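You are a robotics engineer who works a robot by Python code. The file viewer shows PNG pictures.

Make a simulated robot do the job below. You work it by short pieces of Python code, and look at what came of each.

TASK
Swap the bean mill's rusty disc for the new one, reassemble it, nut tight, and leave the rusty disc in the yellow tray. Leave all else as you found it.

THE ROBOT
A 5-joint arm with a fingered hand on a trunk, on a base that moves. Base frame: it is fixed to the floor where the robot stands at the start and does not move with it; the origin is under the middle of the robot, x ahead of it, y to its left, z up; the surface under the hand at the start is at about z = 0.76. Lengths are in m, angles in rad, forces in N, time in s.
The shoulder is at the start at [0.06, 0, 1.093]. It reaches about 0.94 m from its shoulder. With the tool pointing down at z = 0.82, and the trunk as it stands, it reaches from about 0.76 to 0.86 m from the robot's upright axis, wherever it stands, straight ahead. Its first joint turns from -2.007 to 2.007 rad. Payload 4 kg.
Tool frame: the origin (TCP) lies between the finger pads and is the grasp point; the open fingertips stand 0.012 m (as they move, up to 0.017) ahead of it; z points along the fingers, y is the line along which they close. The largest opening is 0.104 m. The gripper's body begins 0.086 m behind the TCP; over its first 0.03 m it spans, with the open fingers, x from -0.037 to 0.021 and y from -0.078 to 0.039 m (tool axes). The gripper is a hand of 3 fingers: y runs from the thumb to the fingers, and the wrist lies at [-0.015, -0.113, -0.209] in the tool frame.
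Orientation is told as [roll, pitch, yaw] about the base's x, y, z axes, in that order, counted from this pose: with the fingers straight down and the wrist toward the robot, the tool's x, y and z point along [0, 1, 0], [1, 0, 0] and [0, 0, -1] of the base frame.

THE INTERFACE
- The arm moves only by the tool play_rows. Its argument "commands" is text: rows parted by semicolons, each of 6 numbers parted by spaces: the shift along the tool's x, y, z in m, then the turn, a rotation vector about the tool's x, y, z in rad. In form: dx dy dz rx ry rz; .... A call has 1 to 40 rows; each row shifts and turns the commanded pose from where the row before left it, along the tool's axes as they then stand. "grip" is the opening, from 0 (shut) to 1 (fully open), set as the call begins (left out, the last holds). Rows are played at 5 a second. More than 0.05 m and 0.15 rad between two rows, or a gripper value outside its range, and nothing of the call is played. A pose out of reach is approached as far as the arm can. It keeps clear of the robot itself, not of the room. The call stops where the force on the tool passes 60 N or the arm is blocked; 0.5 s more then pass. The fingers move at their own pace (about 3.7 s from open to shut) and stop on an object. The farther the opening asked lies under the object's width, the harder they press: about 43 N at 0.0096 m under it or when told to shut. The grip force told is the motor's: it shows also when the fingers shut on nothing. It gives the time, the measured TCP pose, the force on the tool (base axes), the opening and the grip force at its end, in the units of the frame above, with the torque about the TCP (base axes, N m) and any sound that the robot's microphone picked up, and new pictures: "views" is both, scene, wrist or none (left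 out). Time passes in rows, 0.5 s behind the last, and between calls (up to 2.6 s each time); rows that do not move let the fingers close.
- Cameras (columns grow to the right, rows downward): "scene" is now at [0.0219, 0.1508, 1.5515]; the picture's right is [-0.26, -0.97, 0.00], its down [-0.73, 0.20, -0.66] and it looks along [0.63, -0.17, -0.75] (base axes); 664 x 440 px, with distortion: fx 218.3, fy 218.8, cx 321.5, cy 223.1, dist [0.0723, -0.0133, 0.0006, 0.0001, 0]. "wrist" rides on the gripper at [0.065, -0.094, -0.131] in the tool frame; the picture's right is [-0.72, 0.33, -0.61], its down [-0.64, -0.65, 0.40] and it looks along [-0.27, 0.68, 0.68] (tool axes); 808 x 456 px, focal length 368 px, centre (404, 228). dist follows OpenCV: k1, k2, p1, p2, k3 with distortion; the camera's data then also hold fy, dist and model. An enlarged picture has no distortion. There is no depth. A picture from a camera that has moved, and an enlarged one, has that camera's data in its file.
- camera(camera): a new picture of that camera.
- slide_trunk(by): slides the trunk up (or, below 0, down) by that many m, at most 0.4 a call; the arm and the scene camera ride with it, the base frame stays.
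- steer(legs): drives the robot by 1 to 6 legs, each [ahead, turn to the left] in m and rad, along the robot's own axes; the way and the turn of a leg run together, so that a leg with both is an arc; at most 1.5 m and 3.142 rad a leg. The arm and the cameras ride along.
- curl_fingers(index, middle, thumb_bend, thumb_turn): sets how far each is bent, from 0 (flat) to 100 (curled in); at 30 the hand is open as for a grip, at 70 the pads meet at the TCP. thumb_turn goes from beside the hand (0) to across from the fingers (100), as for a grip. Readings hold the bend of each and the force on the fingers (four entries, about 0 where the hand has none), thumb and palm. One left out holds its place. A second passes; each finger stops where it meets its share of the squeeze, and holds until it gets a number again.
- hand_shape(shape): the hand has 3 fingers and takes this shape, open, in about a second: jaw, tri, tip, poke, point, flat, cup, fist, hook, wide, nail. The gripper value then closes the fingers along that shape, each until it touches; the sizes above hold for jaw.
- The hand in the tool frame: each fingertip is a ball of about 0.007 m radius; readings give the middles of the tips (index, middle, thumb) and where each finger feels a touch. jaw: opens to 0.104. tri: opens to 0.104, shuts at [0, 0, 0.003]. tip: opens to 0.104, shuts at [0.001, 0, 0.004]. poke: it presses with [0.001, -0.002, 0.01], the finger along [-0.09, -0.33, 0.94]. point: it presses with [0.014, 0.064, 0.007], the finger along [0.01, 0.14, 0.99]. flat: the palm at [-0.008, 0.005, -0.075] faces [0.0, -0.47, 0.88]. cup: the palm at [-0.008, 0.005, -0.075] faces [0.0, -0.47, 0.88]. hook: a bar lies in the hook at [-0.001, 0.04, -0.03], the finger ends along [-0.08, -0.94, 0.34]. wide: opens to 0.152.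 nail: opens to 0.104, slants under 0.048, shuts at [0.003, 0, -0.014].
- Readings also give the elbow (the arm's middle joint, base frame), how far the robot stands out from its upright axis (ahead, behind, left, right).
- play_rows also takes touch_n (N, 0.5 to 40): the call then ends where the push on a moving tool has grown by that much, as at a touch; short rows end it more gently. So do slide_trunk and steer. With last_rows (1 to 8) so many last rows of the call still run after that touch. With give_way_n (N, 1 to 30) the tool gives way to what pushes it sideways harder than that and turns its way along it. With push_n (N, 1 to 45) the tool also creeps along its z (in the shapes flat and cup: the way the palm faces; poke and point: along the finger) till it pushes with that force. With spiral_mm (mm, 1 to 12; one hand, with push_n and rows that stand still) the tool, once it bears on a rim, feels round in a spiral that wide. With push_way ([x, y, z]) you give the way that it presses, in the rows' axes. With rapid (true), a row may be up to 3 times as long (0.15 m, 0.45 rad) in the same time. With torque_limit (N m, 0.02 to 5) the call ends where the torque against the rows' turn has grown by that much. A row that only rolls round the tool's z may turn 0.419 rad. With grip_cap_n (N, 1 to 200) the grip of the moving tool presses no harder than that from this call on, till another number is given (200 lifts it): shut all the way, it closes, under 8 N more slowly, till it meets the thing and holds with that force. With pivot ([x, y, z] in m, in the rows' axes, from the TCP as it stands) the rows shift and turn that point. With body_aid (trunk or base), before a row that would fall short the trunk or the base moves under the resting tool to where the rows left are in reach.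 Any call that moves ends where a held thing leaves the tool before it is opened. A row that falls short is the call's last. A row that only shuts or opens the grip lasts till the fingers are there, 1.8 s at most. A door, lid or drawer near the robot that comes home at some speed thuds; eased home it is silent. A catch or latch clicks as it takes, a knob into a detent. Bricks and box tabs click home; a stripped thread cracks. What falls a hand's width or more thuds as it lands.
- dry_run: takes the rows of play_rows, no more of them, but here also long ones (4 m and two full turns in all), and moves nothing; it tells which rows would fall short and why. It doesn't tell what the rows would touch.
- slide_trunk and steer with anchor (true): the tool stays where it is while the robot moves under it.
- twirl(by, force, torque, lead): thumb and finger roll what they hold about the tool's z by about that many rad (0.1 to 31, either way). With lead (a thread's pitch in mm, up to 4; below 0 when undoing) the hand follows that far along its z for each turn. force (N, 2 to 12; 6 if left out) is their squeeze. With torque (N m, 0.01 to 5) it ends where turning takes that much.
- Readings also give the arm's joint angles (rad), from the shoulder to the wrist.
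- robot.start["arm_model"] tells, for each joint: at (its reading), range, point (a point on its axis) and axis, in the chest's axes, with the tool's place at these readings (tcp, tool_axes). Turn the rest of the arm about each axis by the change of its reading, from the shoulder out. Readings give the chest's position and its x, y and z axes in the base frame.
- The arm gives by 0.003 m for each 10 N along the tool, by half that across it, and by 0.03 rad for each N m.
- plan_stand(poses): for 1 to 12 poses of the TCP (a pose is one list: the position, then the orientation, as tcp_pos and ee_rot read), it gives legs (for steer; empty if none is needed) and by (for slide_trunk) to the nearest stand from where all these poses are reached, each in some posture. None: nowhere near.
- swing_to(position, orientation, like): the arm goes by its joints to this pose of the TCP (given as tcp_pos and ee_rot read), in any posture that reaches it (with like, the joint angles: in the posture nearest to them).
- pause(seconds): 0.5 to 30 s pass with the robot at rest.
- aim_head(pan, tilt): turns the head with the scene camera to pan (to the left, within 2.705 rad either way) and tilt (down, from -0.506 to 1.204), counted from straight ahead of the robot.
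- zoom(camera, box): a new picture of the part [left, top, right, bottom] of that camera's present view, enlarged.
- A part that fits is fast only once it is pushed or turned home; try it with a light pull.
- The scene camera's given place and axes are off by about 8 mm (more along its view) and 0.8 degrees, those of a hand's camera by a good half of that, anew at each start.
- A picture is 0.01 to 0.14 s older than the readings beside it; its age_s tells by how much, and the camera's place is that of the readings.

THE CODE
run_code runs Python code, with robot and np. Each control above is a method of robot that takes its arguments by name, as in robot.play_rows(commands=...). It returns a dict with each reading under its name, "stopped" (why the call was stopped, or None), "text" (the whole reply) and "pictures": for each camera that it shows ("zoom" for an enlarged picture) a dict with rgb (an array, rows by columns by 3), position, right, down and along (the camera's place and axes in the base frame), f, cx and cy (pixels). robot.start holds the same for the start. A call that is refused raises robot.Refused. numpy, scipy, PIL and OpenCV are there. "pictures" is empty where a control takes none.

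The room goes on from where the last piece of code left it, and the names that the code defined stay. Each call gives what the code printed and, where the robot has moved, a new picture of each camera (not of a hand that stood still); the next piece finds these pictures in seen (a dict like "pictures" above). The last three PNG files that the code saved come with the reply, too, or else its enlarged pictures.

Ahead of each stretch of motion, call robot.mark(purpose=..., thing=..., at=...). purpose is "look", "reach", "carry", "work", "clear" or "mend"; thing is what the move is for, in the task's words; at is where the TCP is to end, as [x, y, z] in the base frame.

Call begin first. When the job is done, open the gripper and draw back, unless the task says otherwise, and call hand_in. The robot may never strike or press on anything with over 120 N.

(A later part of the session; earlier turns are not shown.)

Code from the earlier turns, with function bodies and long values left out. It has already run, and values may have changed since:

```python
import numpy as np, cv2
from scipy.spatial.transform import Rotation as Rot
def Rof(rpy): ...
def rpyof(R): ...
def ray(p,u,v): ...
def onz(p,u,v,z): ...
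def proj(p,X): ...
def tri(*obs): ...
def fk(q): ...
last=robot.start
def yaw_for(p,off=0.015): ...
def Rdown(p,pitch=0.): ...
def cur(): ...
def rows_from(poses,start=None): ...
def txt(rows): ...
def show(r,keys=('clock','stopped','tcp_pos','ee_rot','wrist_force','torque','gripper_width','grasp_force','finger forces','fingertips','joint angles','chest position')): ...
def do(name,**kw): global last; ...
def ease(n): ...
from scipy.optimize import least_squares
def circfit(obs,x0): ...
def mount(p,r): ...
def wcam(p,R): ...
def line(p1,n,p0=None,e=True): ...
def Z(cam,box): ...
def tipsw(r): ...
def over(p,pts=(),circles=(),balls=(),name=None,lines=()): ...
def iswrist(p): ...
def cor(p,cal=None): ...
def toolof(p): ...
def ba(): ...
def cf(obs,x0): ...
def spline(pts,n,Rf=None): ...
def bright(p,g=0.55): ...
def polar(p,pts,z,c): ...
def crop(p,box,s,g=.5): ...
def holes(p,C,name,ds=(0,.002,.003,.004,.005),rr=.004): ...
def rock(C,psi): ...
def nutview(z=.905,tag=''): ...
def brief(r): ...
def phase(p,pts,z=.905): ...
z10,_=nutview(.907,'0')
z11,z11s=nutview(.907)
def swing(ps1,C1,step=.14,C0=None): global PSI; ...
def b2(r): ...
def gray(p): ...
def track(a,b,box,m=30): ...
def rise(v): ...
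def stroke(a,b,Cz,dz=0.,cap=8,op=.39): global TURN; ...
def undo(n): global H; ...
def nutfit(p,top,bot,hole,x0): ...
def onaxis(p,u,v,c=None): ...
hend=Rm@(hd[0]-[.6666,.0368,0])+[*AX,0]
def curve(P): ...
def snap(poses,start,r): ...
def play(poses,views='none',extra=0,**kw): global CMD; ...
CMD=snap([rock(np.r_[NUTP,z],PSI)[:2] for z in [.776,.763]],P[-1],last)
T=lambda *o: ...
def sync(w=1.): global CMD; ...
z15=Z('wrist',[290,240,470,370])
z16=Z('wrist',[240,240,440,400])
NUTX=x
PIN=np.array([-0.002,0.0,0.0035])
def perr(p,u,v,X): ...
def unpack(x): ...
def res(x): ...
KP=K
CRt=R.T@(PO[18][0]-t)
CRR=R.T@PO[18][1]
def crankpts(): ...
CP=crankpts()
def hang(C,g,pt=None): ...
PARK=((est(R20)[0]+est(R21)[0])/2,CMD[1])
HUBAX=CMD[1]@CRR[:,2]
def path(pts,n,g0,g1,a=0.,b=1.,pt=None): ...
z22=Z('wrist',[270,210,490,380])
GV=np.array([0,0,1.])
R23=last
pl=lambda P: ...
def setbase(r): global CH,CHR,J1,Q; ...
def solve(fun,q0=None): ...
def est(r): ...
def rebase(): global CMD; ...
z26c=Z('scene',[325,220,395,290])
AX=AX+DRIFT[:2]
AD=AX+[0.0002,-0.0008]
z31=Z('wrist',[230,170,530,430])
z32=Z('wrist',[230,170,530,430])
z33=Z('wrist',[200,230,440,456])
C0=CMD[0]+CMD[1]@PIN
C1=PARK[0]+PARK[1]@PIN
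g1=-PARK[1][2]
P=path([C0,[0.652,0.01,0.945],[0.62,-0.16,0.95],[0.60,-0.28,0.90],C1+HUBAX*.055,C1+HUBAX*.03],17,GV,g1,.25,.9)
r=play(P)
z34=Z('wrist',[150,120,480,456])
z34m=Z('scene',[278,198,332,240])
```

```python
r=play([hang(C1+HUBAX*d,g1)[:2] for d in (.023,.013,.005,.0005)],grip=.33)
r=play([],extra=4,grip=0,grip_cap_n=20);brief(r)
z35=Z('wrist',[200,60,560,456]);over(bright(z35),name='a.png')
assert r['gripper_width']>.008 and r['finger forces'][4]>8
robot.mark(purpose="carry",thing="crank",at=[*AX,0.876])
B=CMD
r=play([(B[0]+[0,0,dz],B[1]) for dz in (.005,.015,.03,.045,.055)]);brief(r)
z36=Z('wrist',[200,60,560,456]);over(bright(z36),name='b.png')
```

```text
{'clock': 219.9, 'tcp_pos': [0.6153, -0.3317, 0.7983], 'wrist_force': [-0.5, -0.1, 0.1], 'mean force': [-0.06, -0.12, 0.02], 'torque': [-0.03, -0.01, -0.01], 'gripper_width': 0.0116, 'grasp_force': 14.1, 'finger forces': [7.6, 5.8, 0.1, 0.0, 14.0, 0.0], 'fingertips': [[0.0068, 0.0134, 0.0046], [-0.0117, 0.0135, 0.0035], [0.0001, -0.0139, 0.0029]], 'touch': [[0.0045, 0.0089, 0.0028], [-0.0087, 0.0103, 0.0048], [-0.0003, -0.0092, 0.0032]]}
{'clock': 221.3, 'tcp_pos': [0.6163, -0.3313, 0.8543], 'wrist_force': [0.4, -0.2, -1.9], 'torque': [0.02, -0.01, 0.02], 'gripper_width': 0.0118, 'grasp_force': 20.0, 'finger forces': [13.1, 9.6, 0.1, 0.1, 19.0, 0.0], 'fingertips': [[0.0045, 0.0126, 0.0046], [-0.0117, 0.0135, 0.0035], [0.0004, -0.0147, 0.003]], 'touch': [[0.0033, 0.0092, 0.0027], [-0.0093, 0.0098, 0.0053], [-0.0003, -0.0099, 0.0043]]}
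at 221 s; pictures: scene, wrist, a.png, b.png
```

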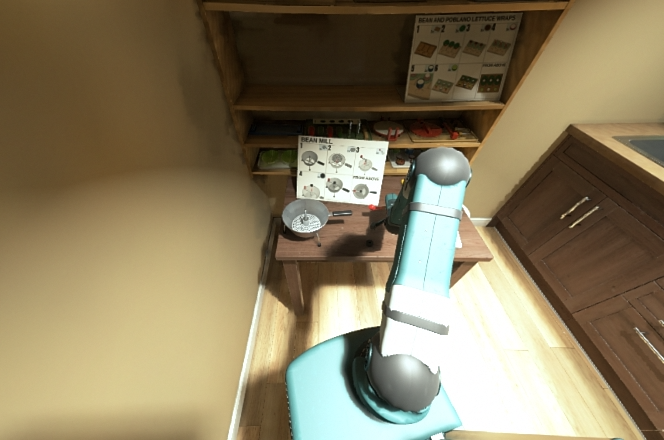

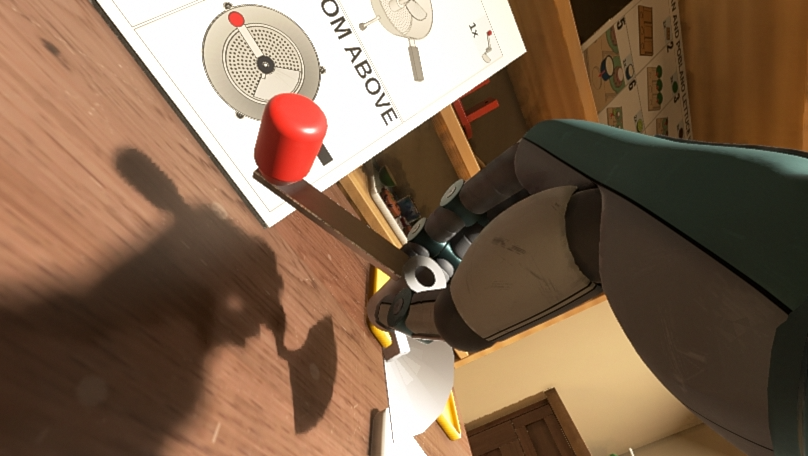

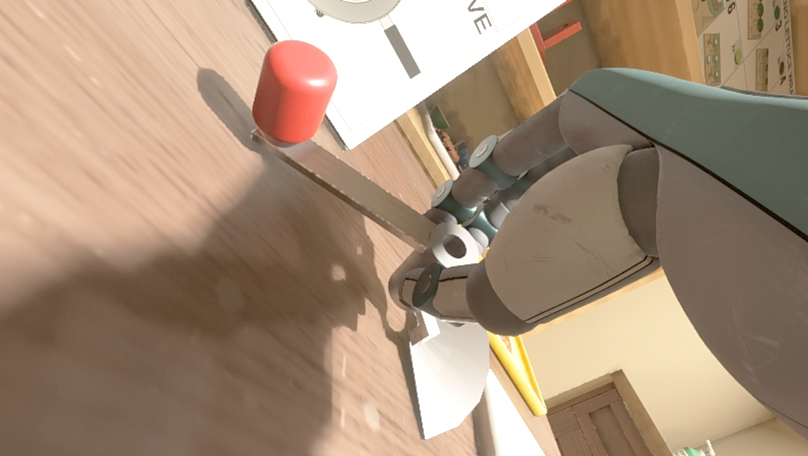

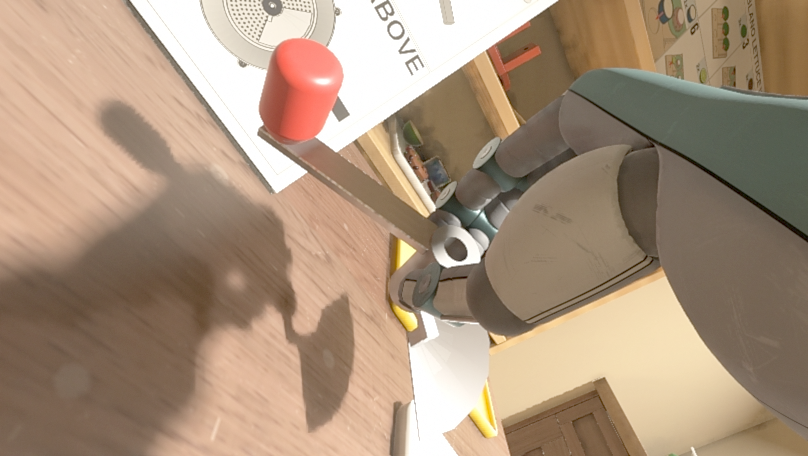

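```python
def crankfit(ob,t0,R0_,prior=True):
    def res(x):
        R=Rot.from_rotvec(x[3:]).as_matrix()@R0_
        o=[perr(p,u,v,t0+x[:3]+R@KP[n]) for n,L in ob.items() for p,u,v in L]
        if prior:o+=[x[:3]/.002,x[3:]/.1]
        return np.concatenate(o)
    s=least_squares(res,np.zeros(6),x_scale=[.001]*3+[.02]*3);print('res',np.abs(s.fun).max(),'sd',np.sqrt(np.diag(np.linalg.inv(s.jac.T@s.jac))))
    return t0+s.x[:3],Rot.from_rotvec(s.x[3:]).as_matrix()@R0_
t,R=toolof(z36)
ct,cR=crankfit({'hi':[(z36,419,442)],'et':[(z36,263,126)],'eb':[(z36,258,131)],'top':[(z36,456,249)],'knob':[(z36,301,91)]},t+R@CRt,R@CRR)
CRt2,CRR2=R.T@(ct-t),R.T@cR;print(CRt2,CRR2)
sync(.6)
C0=CMD[0]+CMD[1]@CRt2;g0=-CMD[1][2];g1=-CRR2[:,2]
P=path([C0,[0.616,-0.315,0.925],[0.62,-0.24,0.966],[0.645,-0.05,0.968],[AX[0],AX[1]-.006,.955],[*AX,.942]],18,g0,g1,0.05,.6,pt=CRt2)
hs=np.array([hend+(np.r_[AX,.86]-hend)*t for t in np.linspace(0,.5,12)])
for p,R in P:
    Wp=p+(CRt2+CP@CRR2.T)@R.T;print(np.round(p,3),round(Wp[:,2].min(),3),round(np.linalg.norm(Wp[:,None]-hs,axis=2).min(),3))
r=play(P);brief(r);sync(.7)
R37=last;z37=Z('wrist',[200,60,560,456]);z37s=Z('scene',[276,186,328,228])
over(bright(z37),name='a.png');over(bright(z37s,.8),name='b.png')
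z37h=Z('wrist',[325,245,465,365]);over(bright(z37h),name='c.png')
```

```text
res 0.7078543410956984 sd [0.0009 0.0008 0.0006 0.0232 0.0251 0.0195]
[-0.003   0.001   0.0029] [[ 0.9784  0.1174  0.1705]
 [ 0.1135 -0.9932  0.0323]
 [ 0.1729 -0.0121 -0.9847]]
sync [0.0011 0.0004 0.0005] [-0.006   0.0019  0.0046]
[ 0.616 -0.331  0.871] 0.831 0.094
[ 0.615 -0.327  0.891] 0.851 0.093
[ 0.615 -0.319  0.912] 0.871 0.094
[ 0.615 -0.308  0.93 ] 0.886 0.098
[ 0.616 -0.289  0.948] 0.9 0.095
[ 0.618 -0.26   0.963] 0.91 0.094
[ 0.62  -0.23   0.969] 0.91 0.1
[ 0.623 -0.201  0.97 ] 0.907 0.09
[ 0.627 -0.17   0.97 ] 0.906 0.061
[ 0.632 -0.138  0.971] 0.905 0.047
[ 0.637 -0.106  0.971] 0.905 0.047
[ 0.641 -0.075  0.971] 0.906 0.047
[ 0.645 -0.046  0.971] 0.906 0.047
[ 0.649 -0.017  0.97 ] 0.904 0.051
[0.653 0.011 0.967] 0.902 0.052
[0.655 0.032 0.963] 0.898 0.053
[0.656 0.045 0.958] 0.893 0.056
[0.656 0.051 0.945] 0.88 0.052
{'clock': 225.4, 'tcp_pos': [0.6558, 0.0497, 0.9428], 'wrist_force': [0.6, -0.7, -0.6], 'torque': [-0.03, 0.01, 0.0], 'gripper_width': 0.0118, 'grasp_force': 20.2, 'finger forces': [12.6, 10.8, 0.0, 0.0, 19.1, 0.0], 'fingertips': [[0.0045, 0.0126, 0.0046], [-0.0117, 0.0135, 0.0035], [-0.001, -0.0153, 0.003]], 'touch': [[0.0024, 0.0091, 0.0027], [-0.0088, 0.0099, 0.005], [-0.0012, -0.0099, 0.0032]]}
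sync [ 0.0003 -0.0009 -0.0019] [-0.0009  0.0013 -0.0009]
at 225 s; pictures: scene, wrist, a.png, b.png, c.png
```

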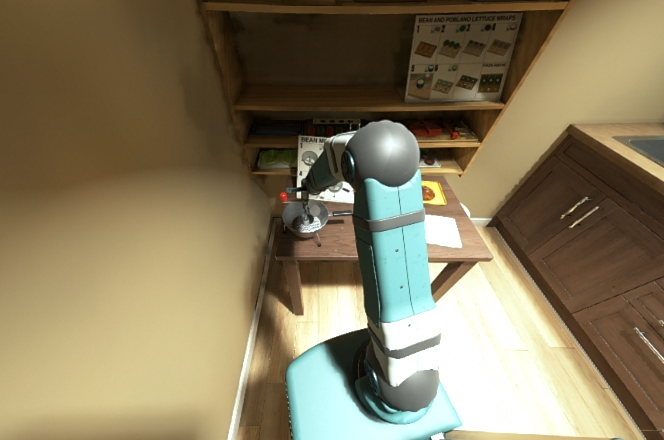

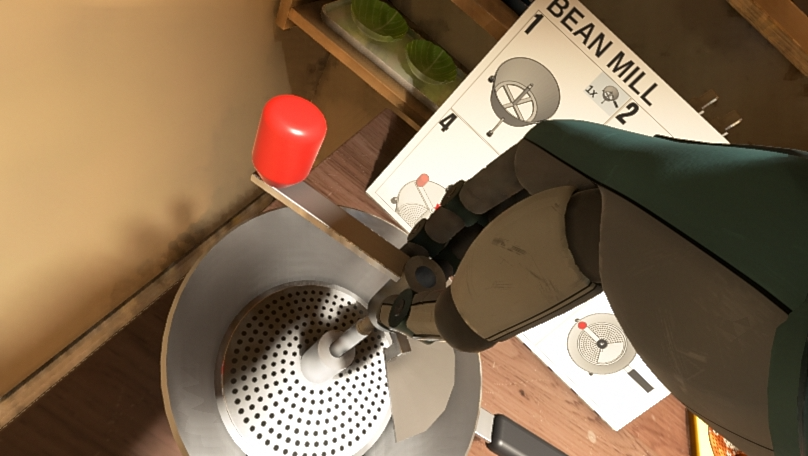

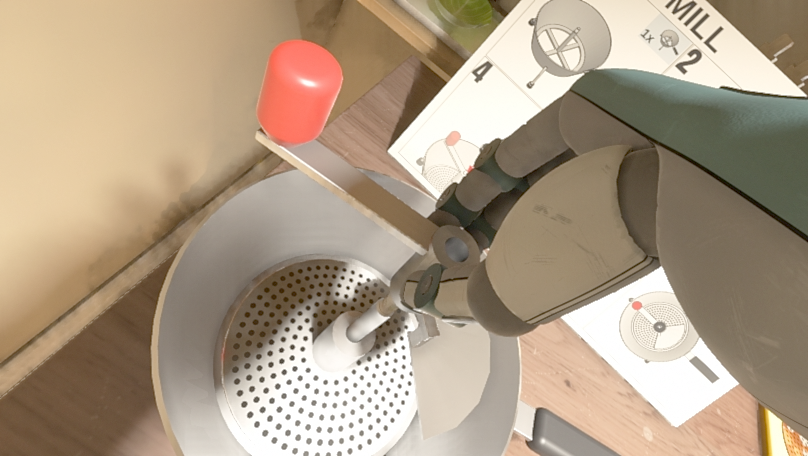

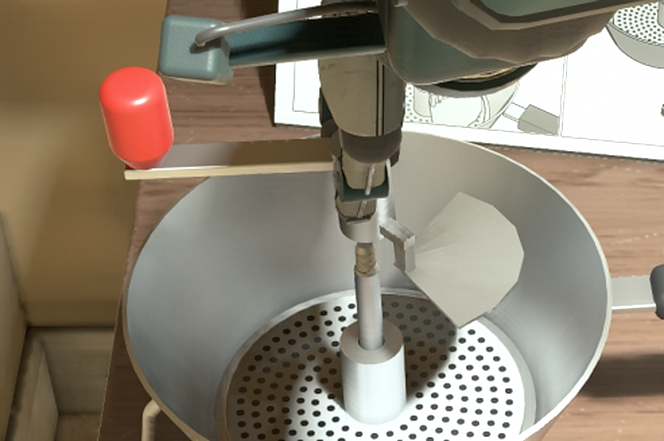

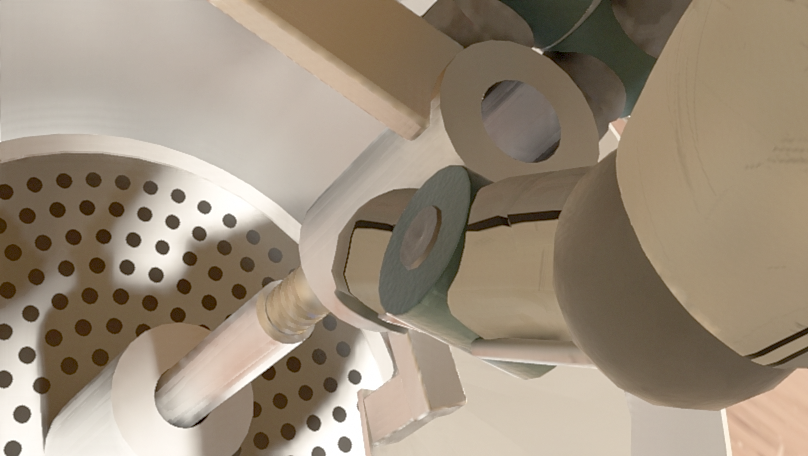

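```python
t,R=est(R37)
ct,cR=crankfit({'hi':[(z37,423,440),(z37s,459,329)],'lo':[(z37s,459,192)],'et':[(z37,260,129),(z37s,125,170)],'eb':[(z37,255,134),(z37s,126,178)],'top':[(z37h,521,121)],'knob':[(z37,299,92),(z37s,136,117)]},t+R@CRt2,R@CRR2)
bot=ct+cR@[0,0,-.028];print(ct,cR[:,2],'bottom',bot,'azimuth',np.degrees(np.arctan2(cR[1,0],cR[0,0])),CMD[0]+CMD[1]@CRt2)
cs=[([*AX,.889],.005),([*AX,.845],.005),(bot,.011,cR[:,2]),(ct+cR@KP['top'],.011,cR[:,2])]
over(cor(bright(z37h)),circles=cs,lines=[[[*AX,.84],[*AX,.97]]],pts=[bot,[*AX,bot[2]],[*AX,ct[2]+.0148]],name='a.png')
z37t=Z('scene',[295,200,319,226]);over(cor(z37t),circles=cs,pts=[bot,[*AX,bot[2]]],name='b.png')
```

```text
res 1.1742223082697254 sd [0.0006 0.0002 0.0006 0.0068 0.0092 0.0063]
[0.6578 0.0479 0.9393] [-0.0139 -0.0008  0.9998] bottom [0.6582 0.0479 0.9113] azimuth 75.28169661549478 [0.6568 0.0479 0.9406]
at 225 s; pictures: a.png, b.png
```

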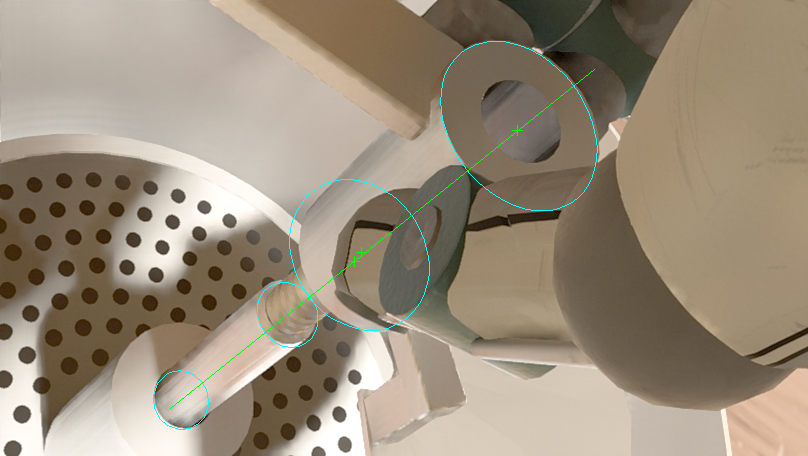

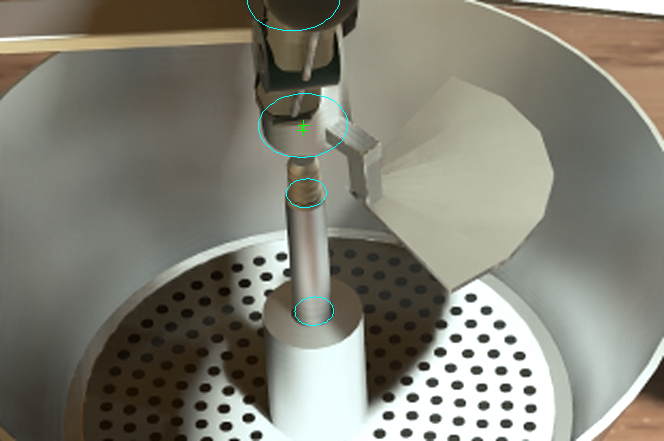

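```python
CRt3=CMD[1].T@(ct-CMD[0]);g3=-(CMD[1].T@(cR[:,2]*.7+np.array([0,0,.3])))
r=play([hang(np.r_[AX,z],g3,CRt3)[:2] for z in [.937,.934]+list(np.arange(.930,.88,-.004))+[.879,.877,.875,.873,.871,.869,.867]],touch_n=5,extra=2);brief(r)
print(est(r)[0]+est(r)[1]@CRt3)
z38=Z('wrist',[270,200,490,370]);over(cor(bright(z38)),circles=[([*AX,.9013],.003),([*AX,.887],.011),([*AX,.845],.013)],name='a.png')
```

```text
{'clock': 230.6, 'stopped': "stopped in row 23: the force on the tool changed by as much as was asked; the commanded pose now lies on the row's line, as far along as the tool got", 'tcp_pos': [0.655, 0.0512, 0.8759], 'wrist_force': [-0.3, -1.0, 1.2], 'torque': [-0.03, 0.0, 0.02], 'gripper_width': 0.0118, 'grasp_force': 19.8, 'finger forces': [12.7, 11.2, 0.0, 0.1, 18.9, 0.0], 'fingertips': [[0.0045, 0.0126, 0.0046], [-0.0114, 0.0139, 0.0045], [-0.0002, -0.015, 0.0021]], 'touch': [[0.0029, 0.0089, 0.0025], [-0.0082, 0.0092, 0.0037], [-0.0002, -0.01, 0.0021]]}
[0.6572 0.0483 0.8718]
at 231 s; pictures: scene, wrist, a.png
```

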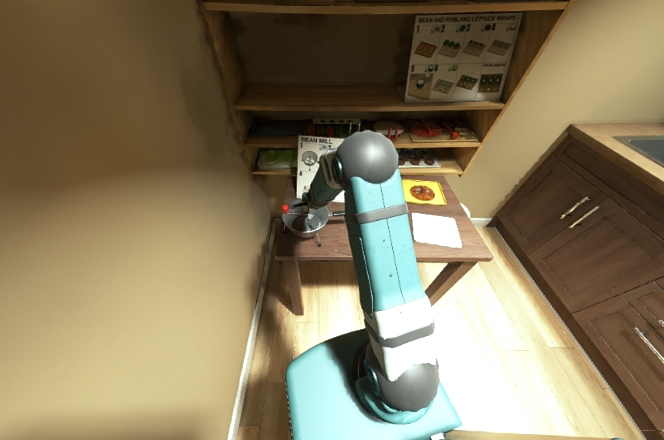

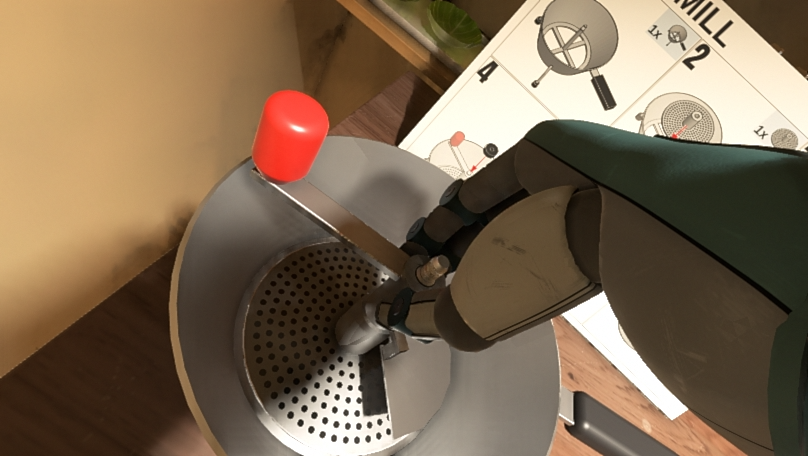

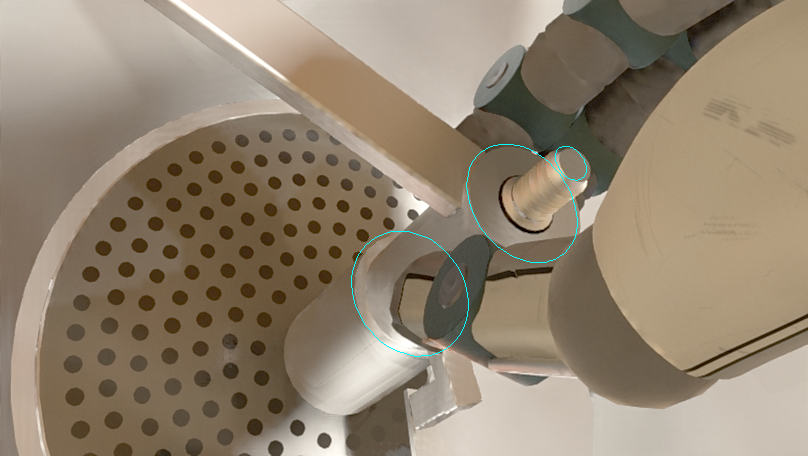

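```python
robot.mark(purpose="clear",thing="crank",at=[*AX,0.93])
B=CMD
r=play([B]*3+[(B[0]+[0,0,dz],B[1]) for dz in (.007,.02,.038,.052)],grip=.42);brief(r);sync(.7)
PIN=np.array([0,-0.0012,0.0032])
NP=NUTX[:2].copy()
robot.mark(purpose="reach",thing="nut",at=[*NP,0.7745])
C0=CMD[0]+CMD[1]@PIN
r=play(path([C0,[0.635,0.01,0.94],[0.54,-0.16,0.91],[*NP,.85],[*NP,.815]],13,-CMD[1][2],GV));brief(r);sync(.7)
r=do('hand_shape',shape='tip')
z39=Z('wrist',[280,270,440,390]);over(cor(bright(z39,.45)),circles=[([*NP,.7769],.016),([*NP,.7769],.0043)],name='a.png')
z39m=Z('scene',[278,198,332,240]);over(z39m,name='b.png')
```

```text
{'clock': 233.2, 'tcp_pos': [0.6554, 0.0515, 0.9275], 'wrist_force': [0.7, -0.5, 0.1], 'torque': [-0.02, 0.0, 0.03], 'gripper_width': 0.044, 'grasp_force': 0.1, 'finger forces': [0.1, 0.1, 0.0, 0.0, 0.0, 0.0], 'fingertips': [[0.0055, 0.0288, 0.0049], [-0.0113, 0.029, 0.0042], [-0.0008, -0.0295, 0.0022]]}
sync [ 0.0009 -0.0002  0.0003] [ 0.0023 -0.0012 -0.0035]
{'clock': 236.3, 'tcp_pos': [0.5148, -0.2002, 0.8164], 'wrist_force': [0.6, 0.8, -0.7], 'torque': [0.0, -0.03, 0.0], 'gripper_width': 0.044, 'grasp_force': 0.1, 'finger forces': [0.0, 0.0, 0.0, 0.1, 0.0, 0.0], 'fingertips': [[0.0055, 0.0288, 0.0049], [-0.0113, 0.029, 0.0042], [-0.0008, -0.0295, 0.0022]]}
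sync [ 0.0005  0.0002 -0.0012] [ 0.001  -0.0004 -0.0021]
at 237 s; pictures: scene, wrist, a.png, b.png
```

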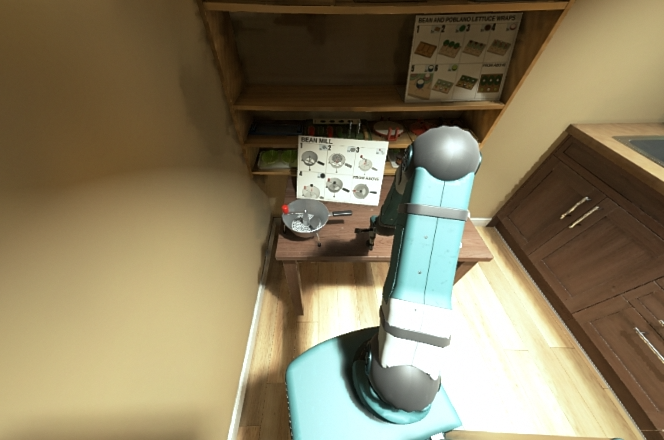

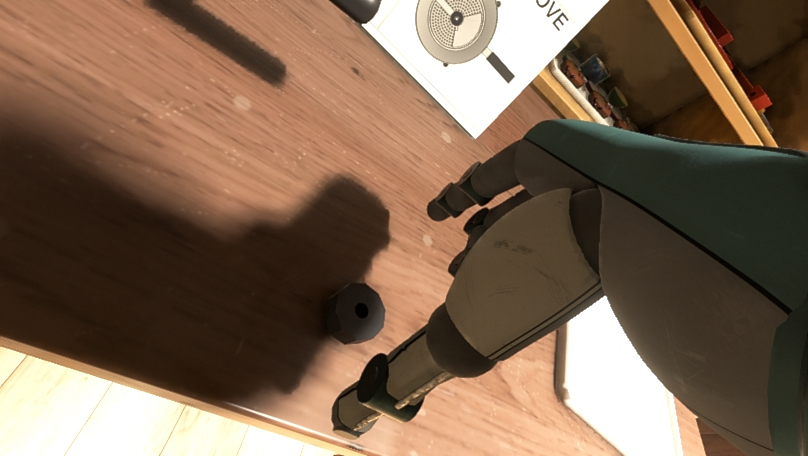

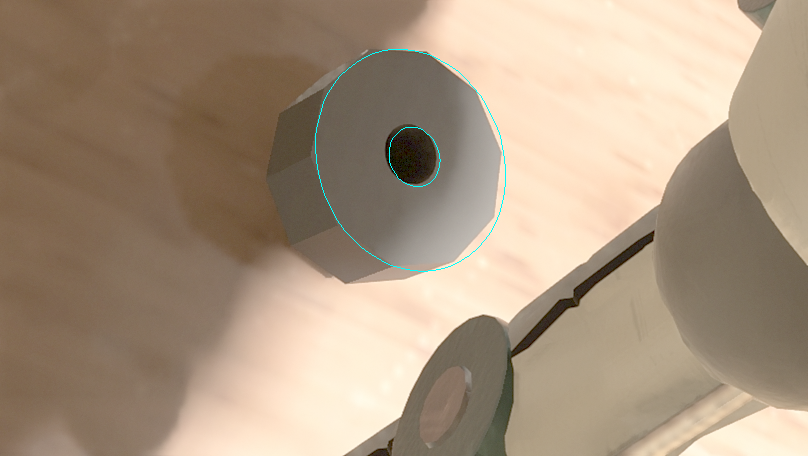

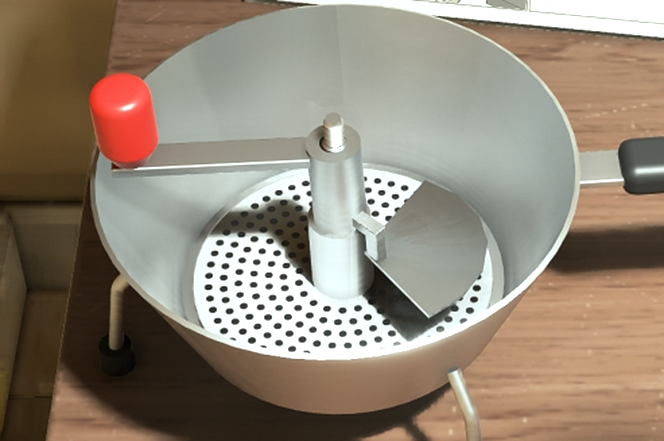

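```python
X,e=T((z39,411,154),(z15,415,183),(z26c,262,344));print(X,e)
NP=onz(cor(z39),411,154,X[2])[:2];print(NP)
C0=CMD[0]+CMD[1]@PIN;C=np.r_[NP,.776]
r=play([rock(C0+(C-C0)*s,.02*s)[:2] for s in ease(7)],grip=.44);PSI=.02
r=play([rock(np.r_[NP,z],PSI)[:2] for z in (.773,.7712,.7702)],touch_n=3);brief(r)
r=play([],extra=4,grip=0,grip_cap_n=9);brief(r)
z40=Z('wrist',[330,230,470,340]);over(bright(z40,.45),name='a.png')
assert r['gripper_width']>.02 and r['finger forces'][4]>4
robot.mark(purpose="carry",thing="nut",at=[*AX,0.908])
B=CMD
r=play([(B[0]+[0,0,dz],B[1]) for dz in (.005,.015,.03,.042)]);brief(r)
z41=Z('wrist',[330,230,470,340]);over(bright(z41,.45),name='b.png')
```

```text
[ 0.5131 -0.1999  0.777 ] [0.0003, 0.0004, 0.0001]
[ 0.5133 -0.1997]
{'clock': 240.2, 'tcp_pos': [0.5125, -0.2, 0.7733], 'wrist_force': [-0.5, 0.4, 0.0], 'torque': [0.0, 0.01, 0.01], 'gripper_width': 0.0453, 'grasp_force': 0.1, 'finger forces': [0.0, 0.0, 0.0, 0.1, 0.1, 0.0], 'fingertips': [[0.0001, 0.0293, 0.0031], [-0.0086, -0.004, -0.0466], [0.0003, -0.031, 0.0038]]}
{'clock': 242.3, 'tcp_pos': [0.5125, -0.2, 0.7734], 'wrist_force': [-0.5, 0.3, -0.2], 'mean force': [0.12, 0.18, 0.1], 'torque': [-0.01, 0.01, 0.0], 'gripper_width': 0.0283, 'grasp_force': 8.9, 'finger forces': [8.4, 0.1, 0.0, 0.0, 8.3, 0.0], 'fingertips': [[0.0014, 0.0197, 0.004], [-0.0094, -0.0038, -0.0559], [-0.0005, -0.0214, 0.0028]], 'touch': [[-0.0008, 0.0153, 0.0041], None, [0.0007, -0.0166, 0.0028]]}
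{'clock': 243.5, 'tcp_pos': [0.5129, -0.1996, 0.814], 'wrist_force': [-0.5, -0.6, -0.2], 'torque': [0.0, 0.0, 0.0], 'gripper_width': 0.0283, 'grasp_force': 8.7, 'finger forces': [8.3, 0.1, 0.0, 0.0, 8.2, 0.0], 'fingertips': [[0.0014, 0.0197, 0.004], [-0.0089, -0.0031, -0.0589], [-0.0005, -0.0214, 0.0028]], 'touch': [[-0.0002, 0.0153, 0.0043], None, [0.0012, -0.0167, 0.0038]]}
at 244 s; pictures: scene, wrist, a.png, b.png
```

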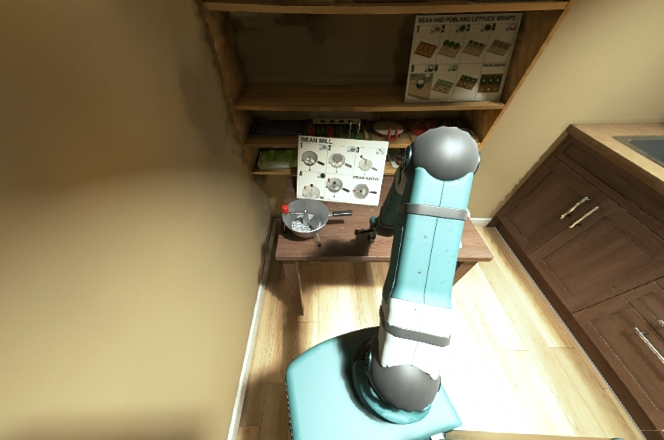

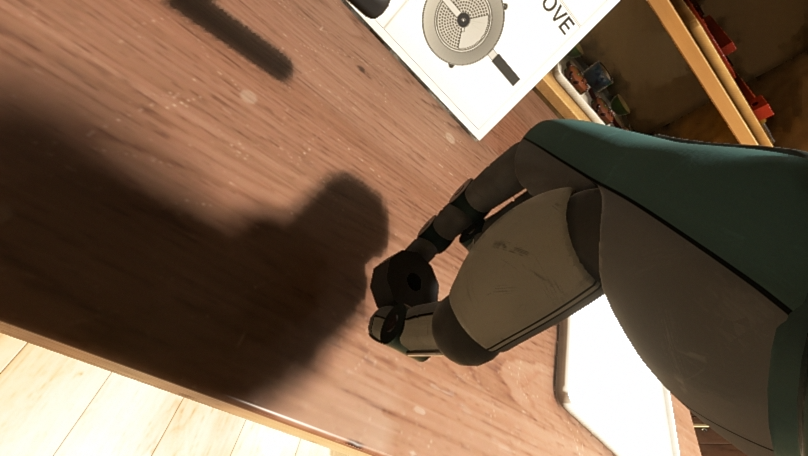

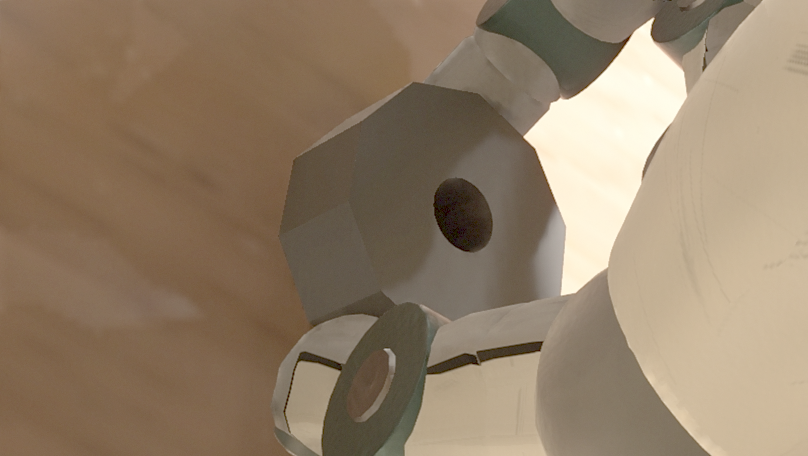

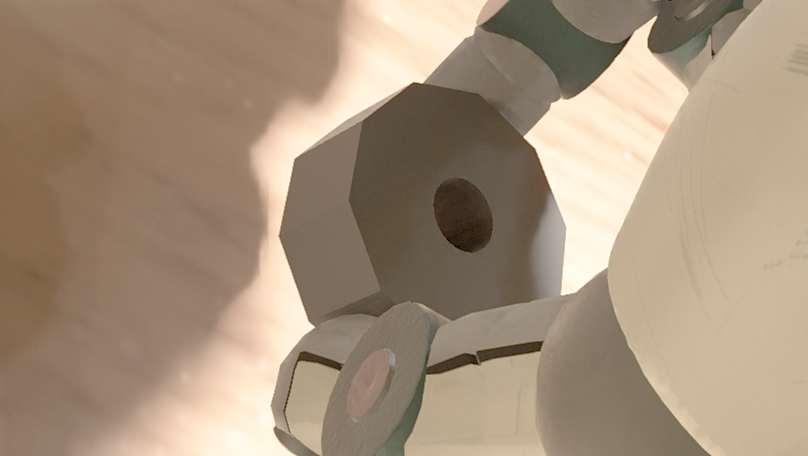

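```python
t,R=toolof(z40);NT=R.T@(onz(cor(z40),463,214,.777)-t);print('nut top in tool',NT)
x,n,e=nutfit(z41,[(415,82),(479,94),(536,149),(566,228),(362,121),(349,200),(381,291)],[(294,159),(279,236),(309,322)],(463,214),t+R@NT+[0,0,.042]);t,R=toolof(z41);print(R.T@(x[:3]-t),n,e)
sync(.6);GN=-CMD[1][2]
C0=CMD[0]+CMD[1]@NT
r=play(path([C0,[0.516,-0.195,.875],[0.545,-0.15,.925],[0.635,0.01,0.94],[AX[0]-.001,AX[1]-.003,.933],[*AX,.925]],14,GN,GN,pt=NT));brief(r);sync(.6)
z42=Z('wrist',[320,235,460,345]);z42s=Z('scene',[295,196,319,222])
ntop=est(r)[0]+est(r)[1]@NT;print(ntop)
cs=[([*AX,.889],.005),([*AX,.887],.011),([*AX,.9013],.003),([*AX,ntop[2]],.0043),([*AX,ntop[2]-.0137],.016)]
over(cor(bright(z42)),circles=cs,name='a.png');over(cor(bright(z42s)),circles=cs,name='b.png');over(bright(z42),name='c.png')
```

```text
nut top in tool [-0.0001  0.0018 -0.0032]
[ 0.      0.0015 -0.0037] [-0.0076  0.0092  0.9999] 1.9304812281613408
sync [-0.001   0.0001 -0.0005] [-0.0006 -0.0021 -0.0035]
{'clock': 246.7, 'tcp_pos': [0.6547, 0.0471, 0.9216], 'wrist_force': [-0.4, 0.4, -1.0], 'torque': [0.01, -0.01, -0.01], 'gripper_width': 0.0283, 'grasp_force': 9.2, 'finger forces': [8.2, 0.0, 0.0, 0.0, 8.1, 0.0], 'fingertips': [[0.0014, 0.0197, 0.004], [-0.0089, -0.0031, -0.0589], [-0.0005, -0.0214, 0.0028]], 'touch': [[0.0, 0.015, 0.0043], None, [0.0014, -0.0163, 0.0022]]}
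sync [ 0.0001 -0.0011  0.0004] [-0.0005  0.0011 -0.0019]
[0.6567 0.0474 0.9254]
at 247 s; pictures: scene, wrist, a.png, b.png, c.png
```

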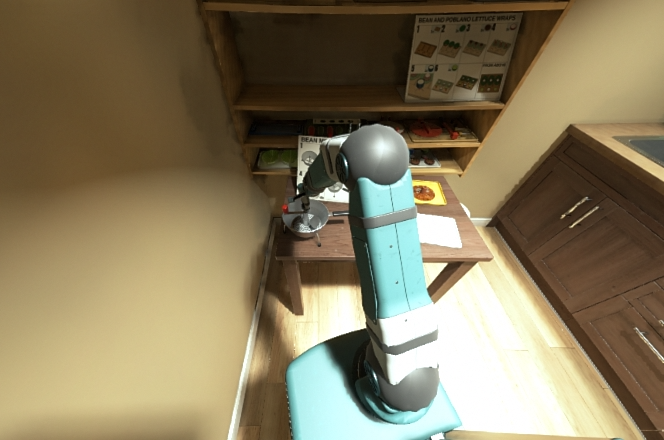

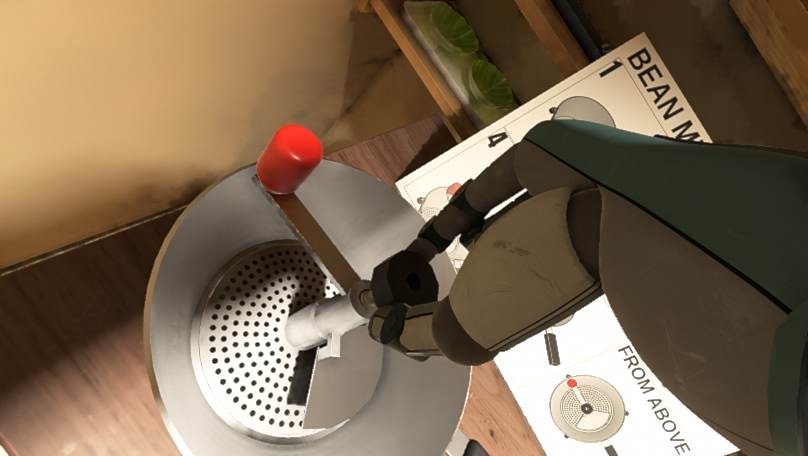

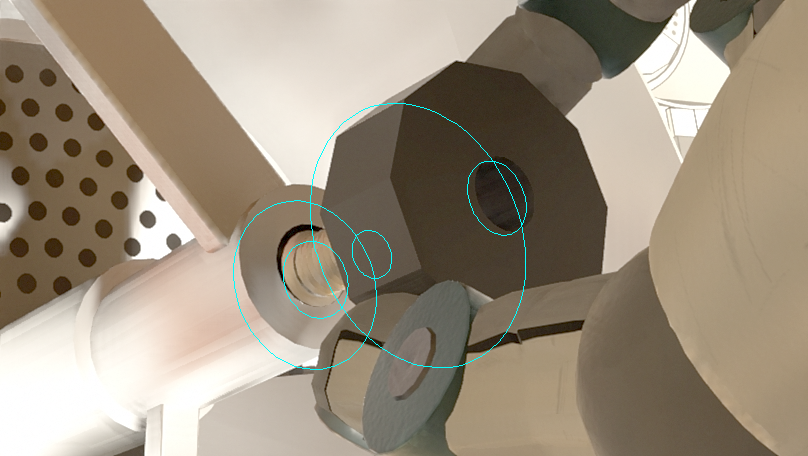

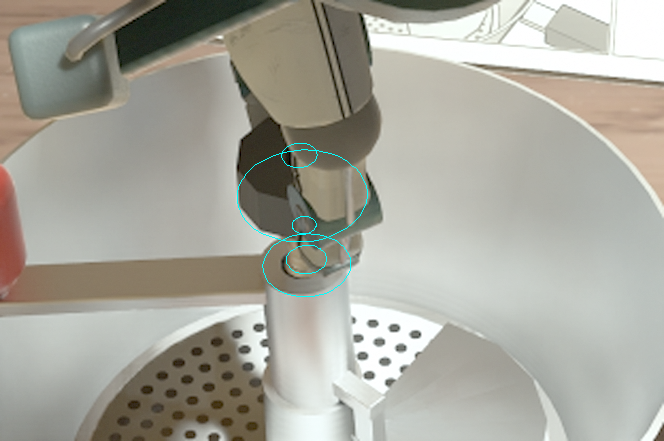

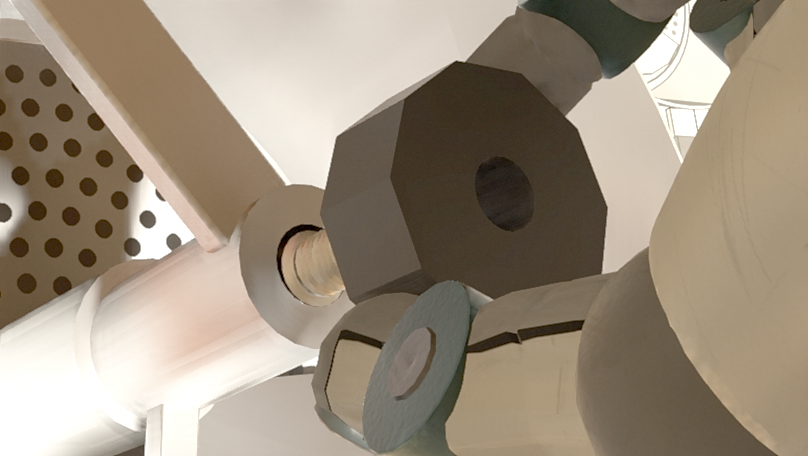

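```python
t,R=toolof(z42);zn=(t+R@NT)[2]
pp=onz(cor(z42),314,268,.889);nn=onz(cor(z42),504,194,zn);print(pp,nn,pp-nn,CMD[0]+CMD[1]@NT)
for p_,uv,z_ in [(z22,(473,214),.9013),(z22,(424,235),.889),(z33,(534,140),.9013),(z38,(573,164),.9013),(z16,(484,204),.9013)]: print(onz(cor(p_),*uv,z_))
AN=(CMD[0]+CMD[1]@NT)[:2]+0.6*(pp-nn)[:2]+0.4*(AX-ntop[:2]);print(AN)
r=play([hang(np.r_[AN,z],GN,NT)[:2] for z in [.923,.92,.918,.9165,.915,.9135,.912,.9105,.909,.9075,.906]],touch_n=2.5,extra=2);brief(r)
print(est(r)[0]+est(r)[1]@NT)
z43=Z('wrist',[320,235,460,345]);over(bright(z43),name='a.png')
z43s=Z('scene',[295,196,319,222]);over(bright(z43s),name='b.png')
```

```text
[0.6576 0.0496 0.889 ] [0.6577 0.048  0.9252] [-0.0001  0.0016 -0.0362] [0.6566 0.0479 0.9252]
[0.6569 0.0486 0.9013]
[0.6552 0.0499 0.889 ]
[0.6564 0.049  0.9013]
[0.6566 0.0482 0.9013]
[0.6572 0.0488 0.9013]
[0.6565 0.0493]
{'clock': 248.6, 'stopped': "stopped in row 7: the force on the tool changed by as much as was asked; the commanded pose now lies on the row's line, as far along as the tool got", 'tcp_pos': [0.6554, 0.0504, 0.9131], 'wrist_force': [0.5, 0.3, 1.3], 'torque': [0.01, -0.01, 0.0], 'gripper_width': 0.0284, 'grasp_force': 9.2, 'finger forces': [8.4, 0.1, 0.0, 0.0, 8.4, 0.1], 'fingertips': [[0.0014, 0.0197, 0.004], [-0.0089, -0.0031, -0.0589], [-0.0005, -0.0214, 0.0028]], 'touch': [[-0.0002, 0.0149, 0.0045], None, [0.0016, -0.0171, 0.0022]]}
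[0.6575 0.0499 0.9174]
at 249 s; pictures: scene, wrist, a.png, b.png
```

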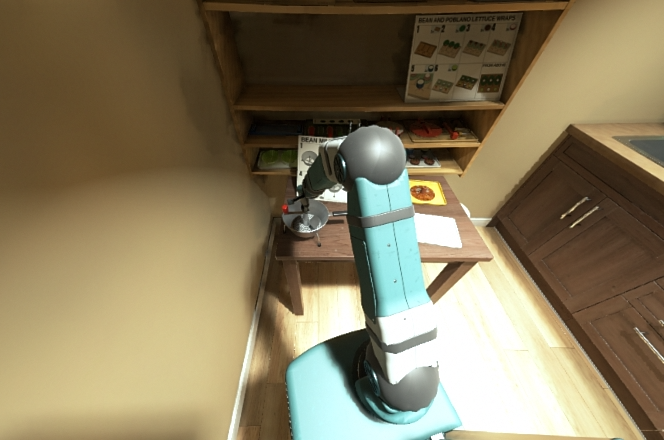

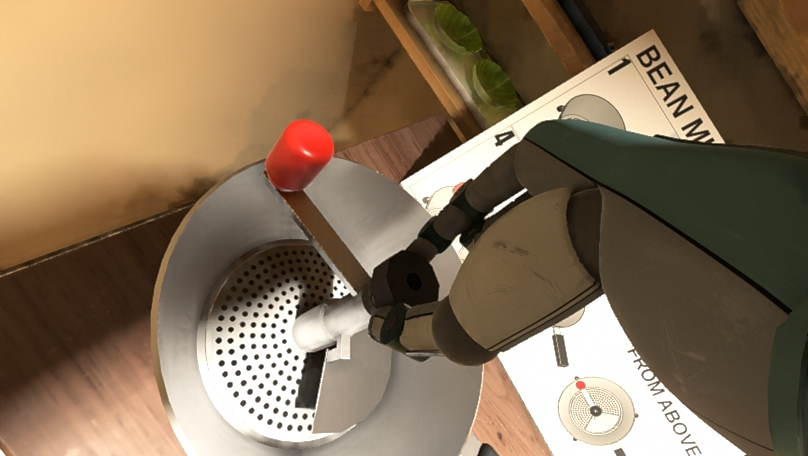

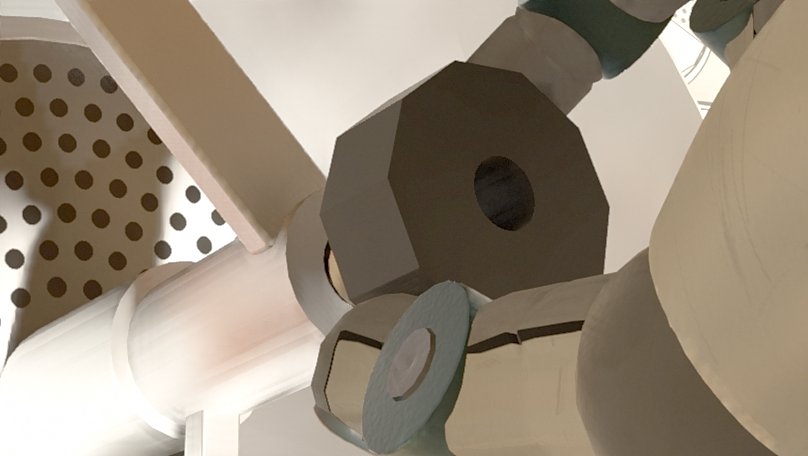

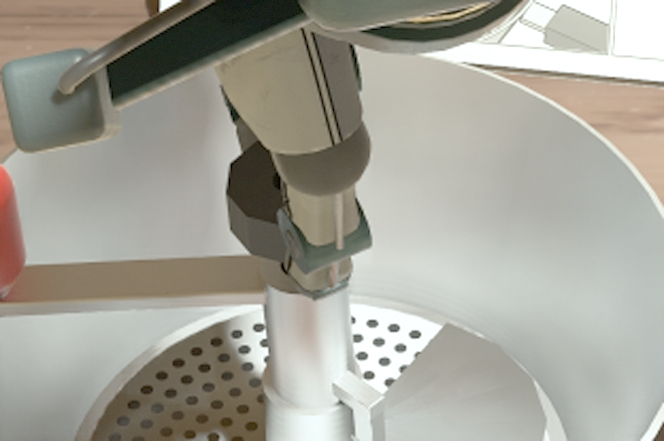

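```python
R43=last
z43t=Z('scene',[300,203,314,218]);over(bright(z43t,.5),name='b.png')
x,n,e=nutfit(z43,[(456,61),(521,72),(578,128),(609,209),(402,101),(388,177),(417,269)],[(335,138),(320,214),(350,301)],(505,193),est(r)[0]+est(r)[1]@NT);print(x,n,e)
def ctr(p,pts,z,rad):
    X=np.array([onz(cor(p),u,v,z) for u,v in pts])[:,:2]
    s=least_squares(lambda c:np.hypot(*(X-c).T)-rad,AX);return s.x,round(np.abs(s.fun).max(),5)
for z_ in (.916,.917,.918): print(z_,onz(cor(z43),505,193,z_),ctr(z43s,[(226,192),(232,160),(246,217),(276,223)],z_,.016))
dd,sc=track(z42,z43,(185,200,235,256),60);print(dd,sc)
a=onz(cor(z42),213,250,.877);b=onz(cor(z43),213+dd[0],250+dd[1],.877);print(a,b)
print('post scene',onz(cor(z39m),333,118,.9013))
print('mounted nut', [onz(cor(p_),u_,v_,z_) for p_,u_,v_,z_ in [(z10,468,198,.9072),(z11,472,198,.9076)]],[onz(cor(p_),u_,v_,.877) for p_,u_,v_ in [(z10,284,229),(z11,286,229)]])
```

```text
[ 0.655   0.0505  0.9168 -0.0207 -0.0214  0.3309] [-0.0214  0.0207  0.9996] 2.8183556097095277
0.916 [0.6559 0.05   0.916 ] (array([0.6587, 0.051 ]), np.float64(0.00054))
0.917 [0.655  0.0505 0.917 ] (array([0.6577, 0.0511]), np.float64(0.00054))
0.918 [0.6541 0.0509 0.918 ] (array([0.6567, 0.0513]), np.float64(0.00055))
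[45.0107  0.7054] 0.979
[0.657  0.0587 0.877 ] [0.6536 0.0586 0.877 ]
post scene [0.657  0.049  0.9013]
mounted nut [array([0.6577, 0.047 , 0.9072]), array([0.6575, 0.0471, 0.9076])] [array([0.6561, 0.0562, 0.877 ]), array([0.6561, 0.0564, 0.877 ])]
at 249 s; pictures: b.png
```

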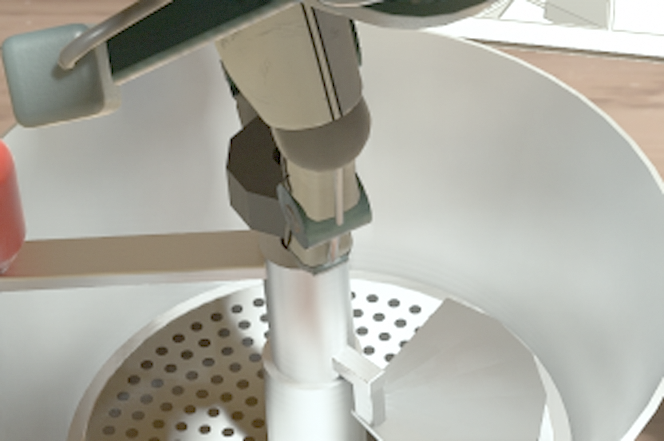

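```python
B=CMD;dxy=np.array([-.0006,-.0019,0])
r=play([(B[0]+dxy*.6+[0,0,.0003],B[1]),(B[0]+dxy+[0,0,.0003],B[1])]+[(B[0]+dxy-[0,0,dz],B[1]) for dz in (0,.001,.002,.0035,.005,.0065,.008,.0095,.011)],touch_n=3,extra=2);brief(r)
print(est(r)[0]+est(r)[1]@NT)
z44=Z('wrist',[320,235,460,345]);over(bright(z44),name='a.png')
z44s=Z('scene',[295,196,319,222]);over(bright(z44s),name='b.png')
```

```text
{'clock': 250.2, 'stopped': "stopped in row 6: the force on the tool changed by as much as was asked; the commanded pose now lies on the row's line, as far along as the tool got", 'tcp_pos': [0.6537, 0.0477, 0.9131], 'wrist_force': [-0.5, 0.1, 0.9], 'torque': [0.01, 0.0, -0.03], 'gripper_width': 0.0286, 'grasp_force': 9.2, 'finger forces': [8.3, 0.1, 0.0, 0.0, 8.4, 0.0], 'fingertips': [[0.001, 0.0191, 0.0037], [-0.0089, -0.0031, -0.0589], [-0.0005, -0.0214, 0.0028]], 'touch': [[-0.0004, 0.0144, 0.0035], None, [0.0019, -0.0168, 0.0032]]}
[0.656  0.0477 0.9169]
at 250 s; pictures: scene, wrist, a.png, b.png
```

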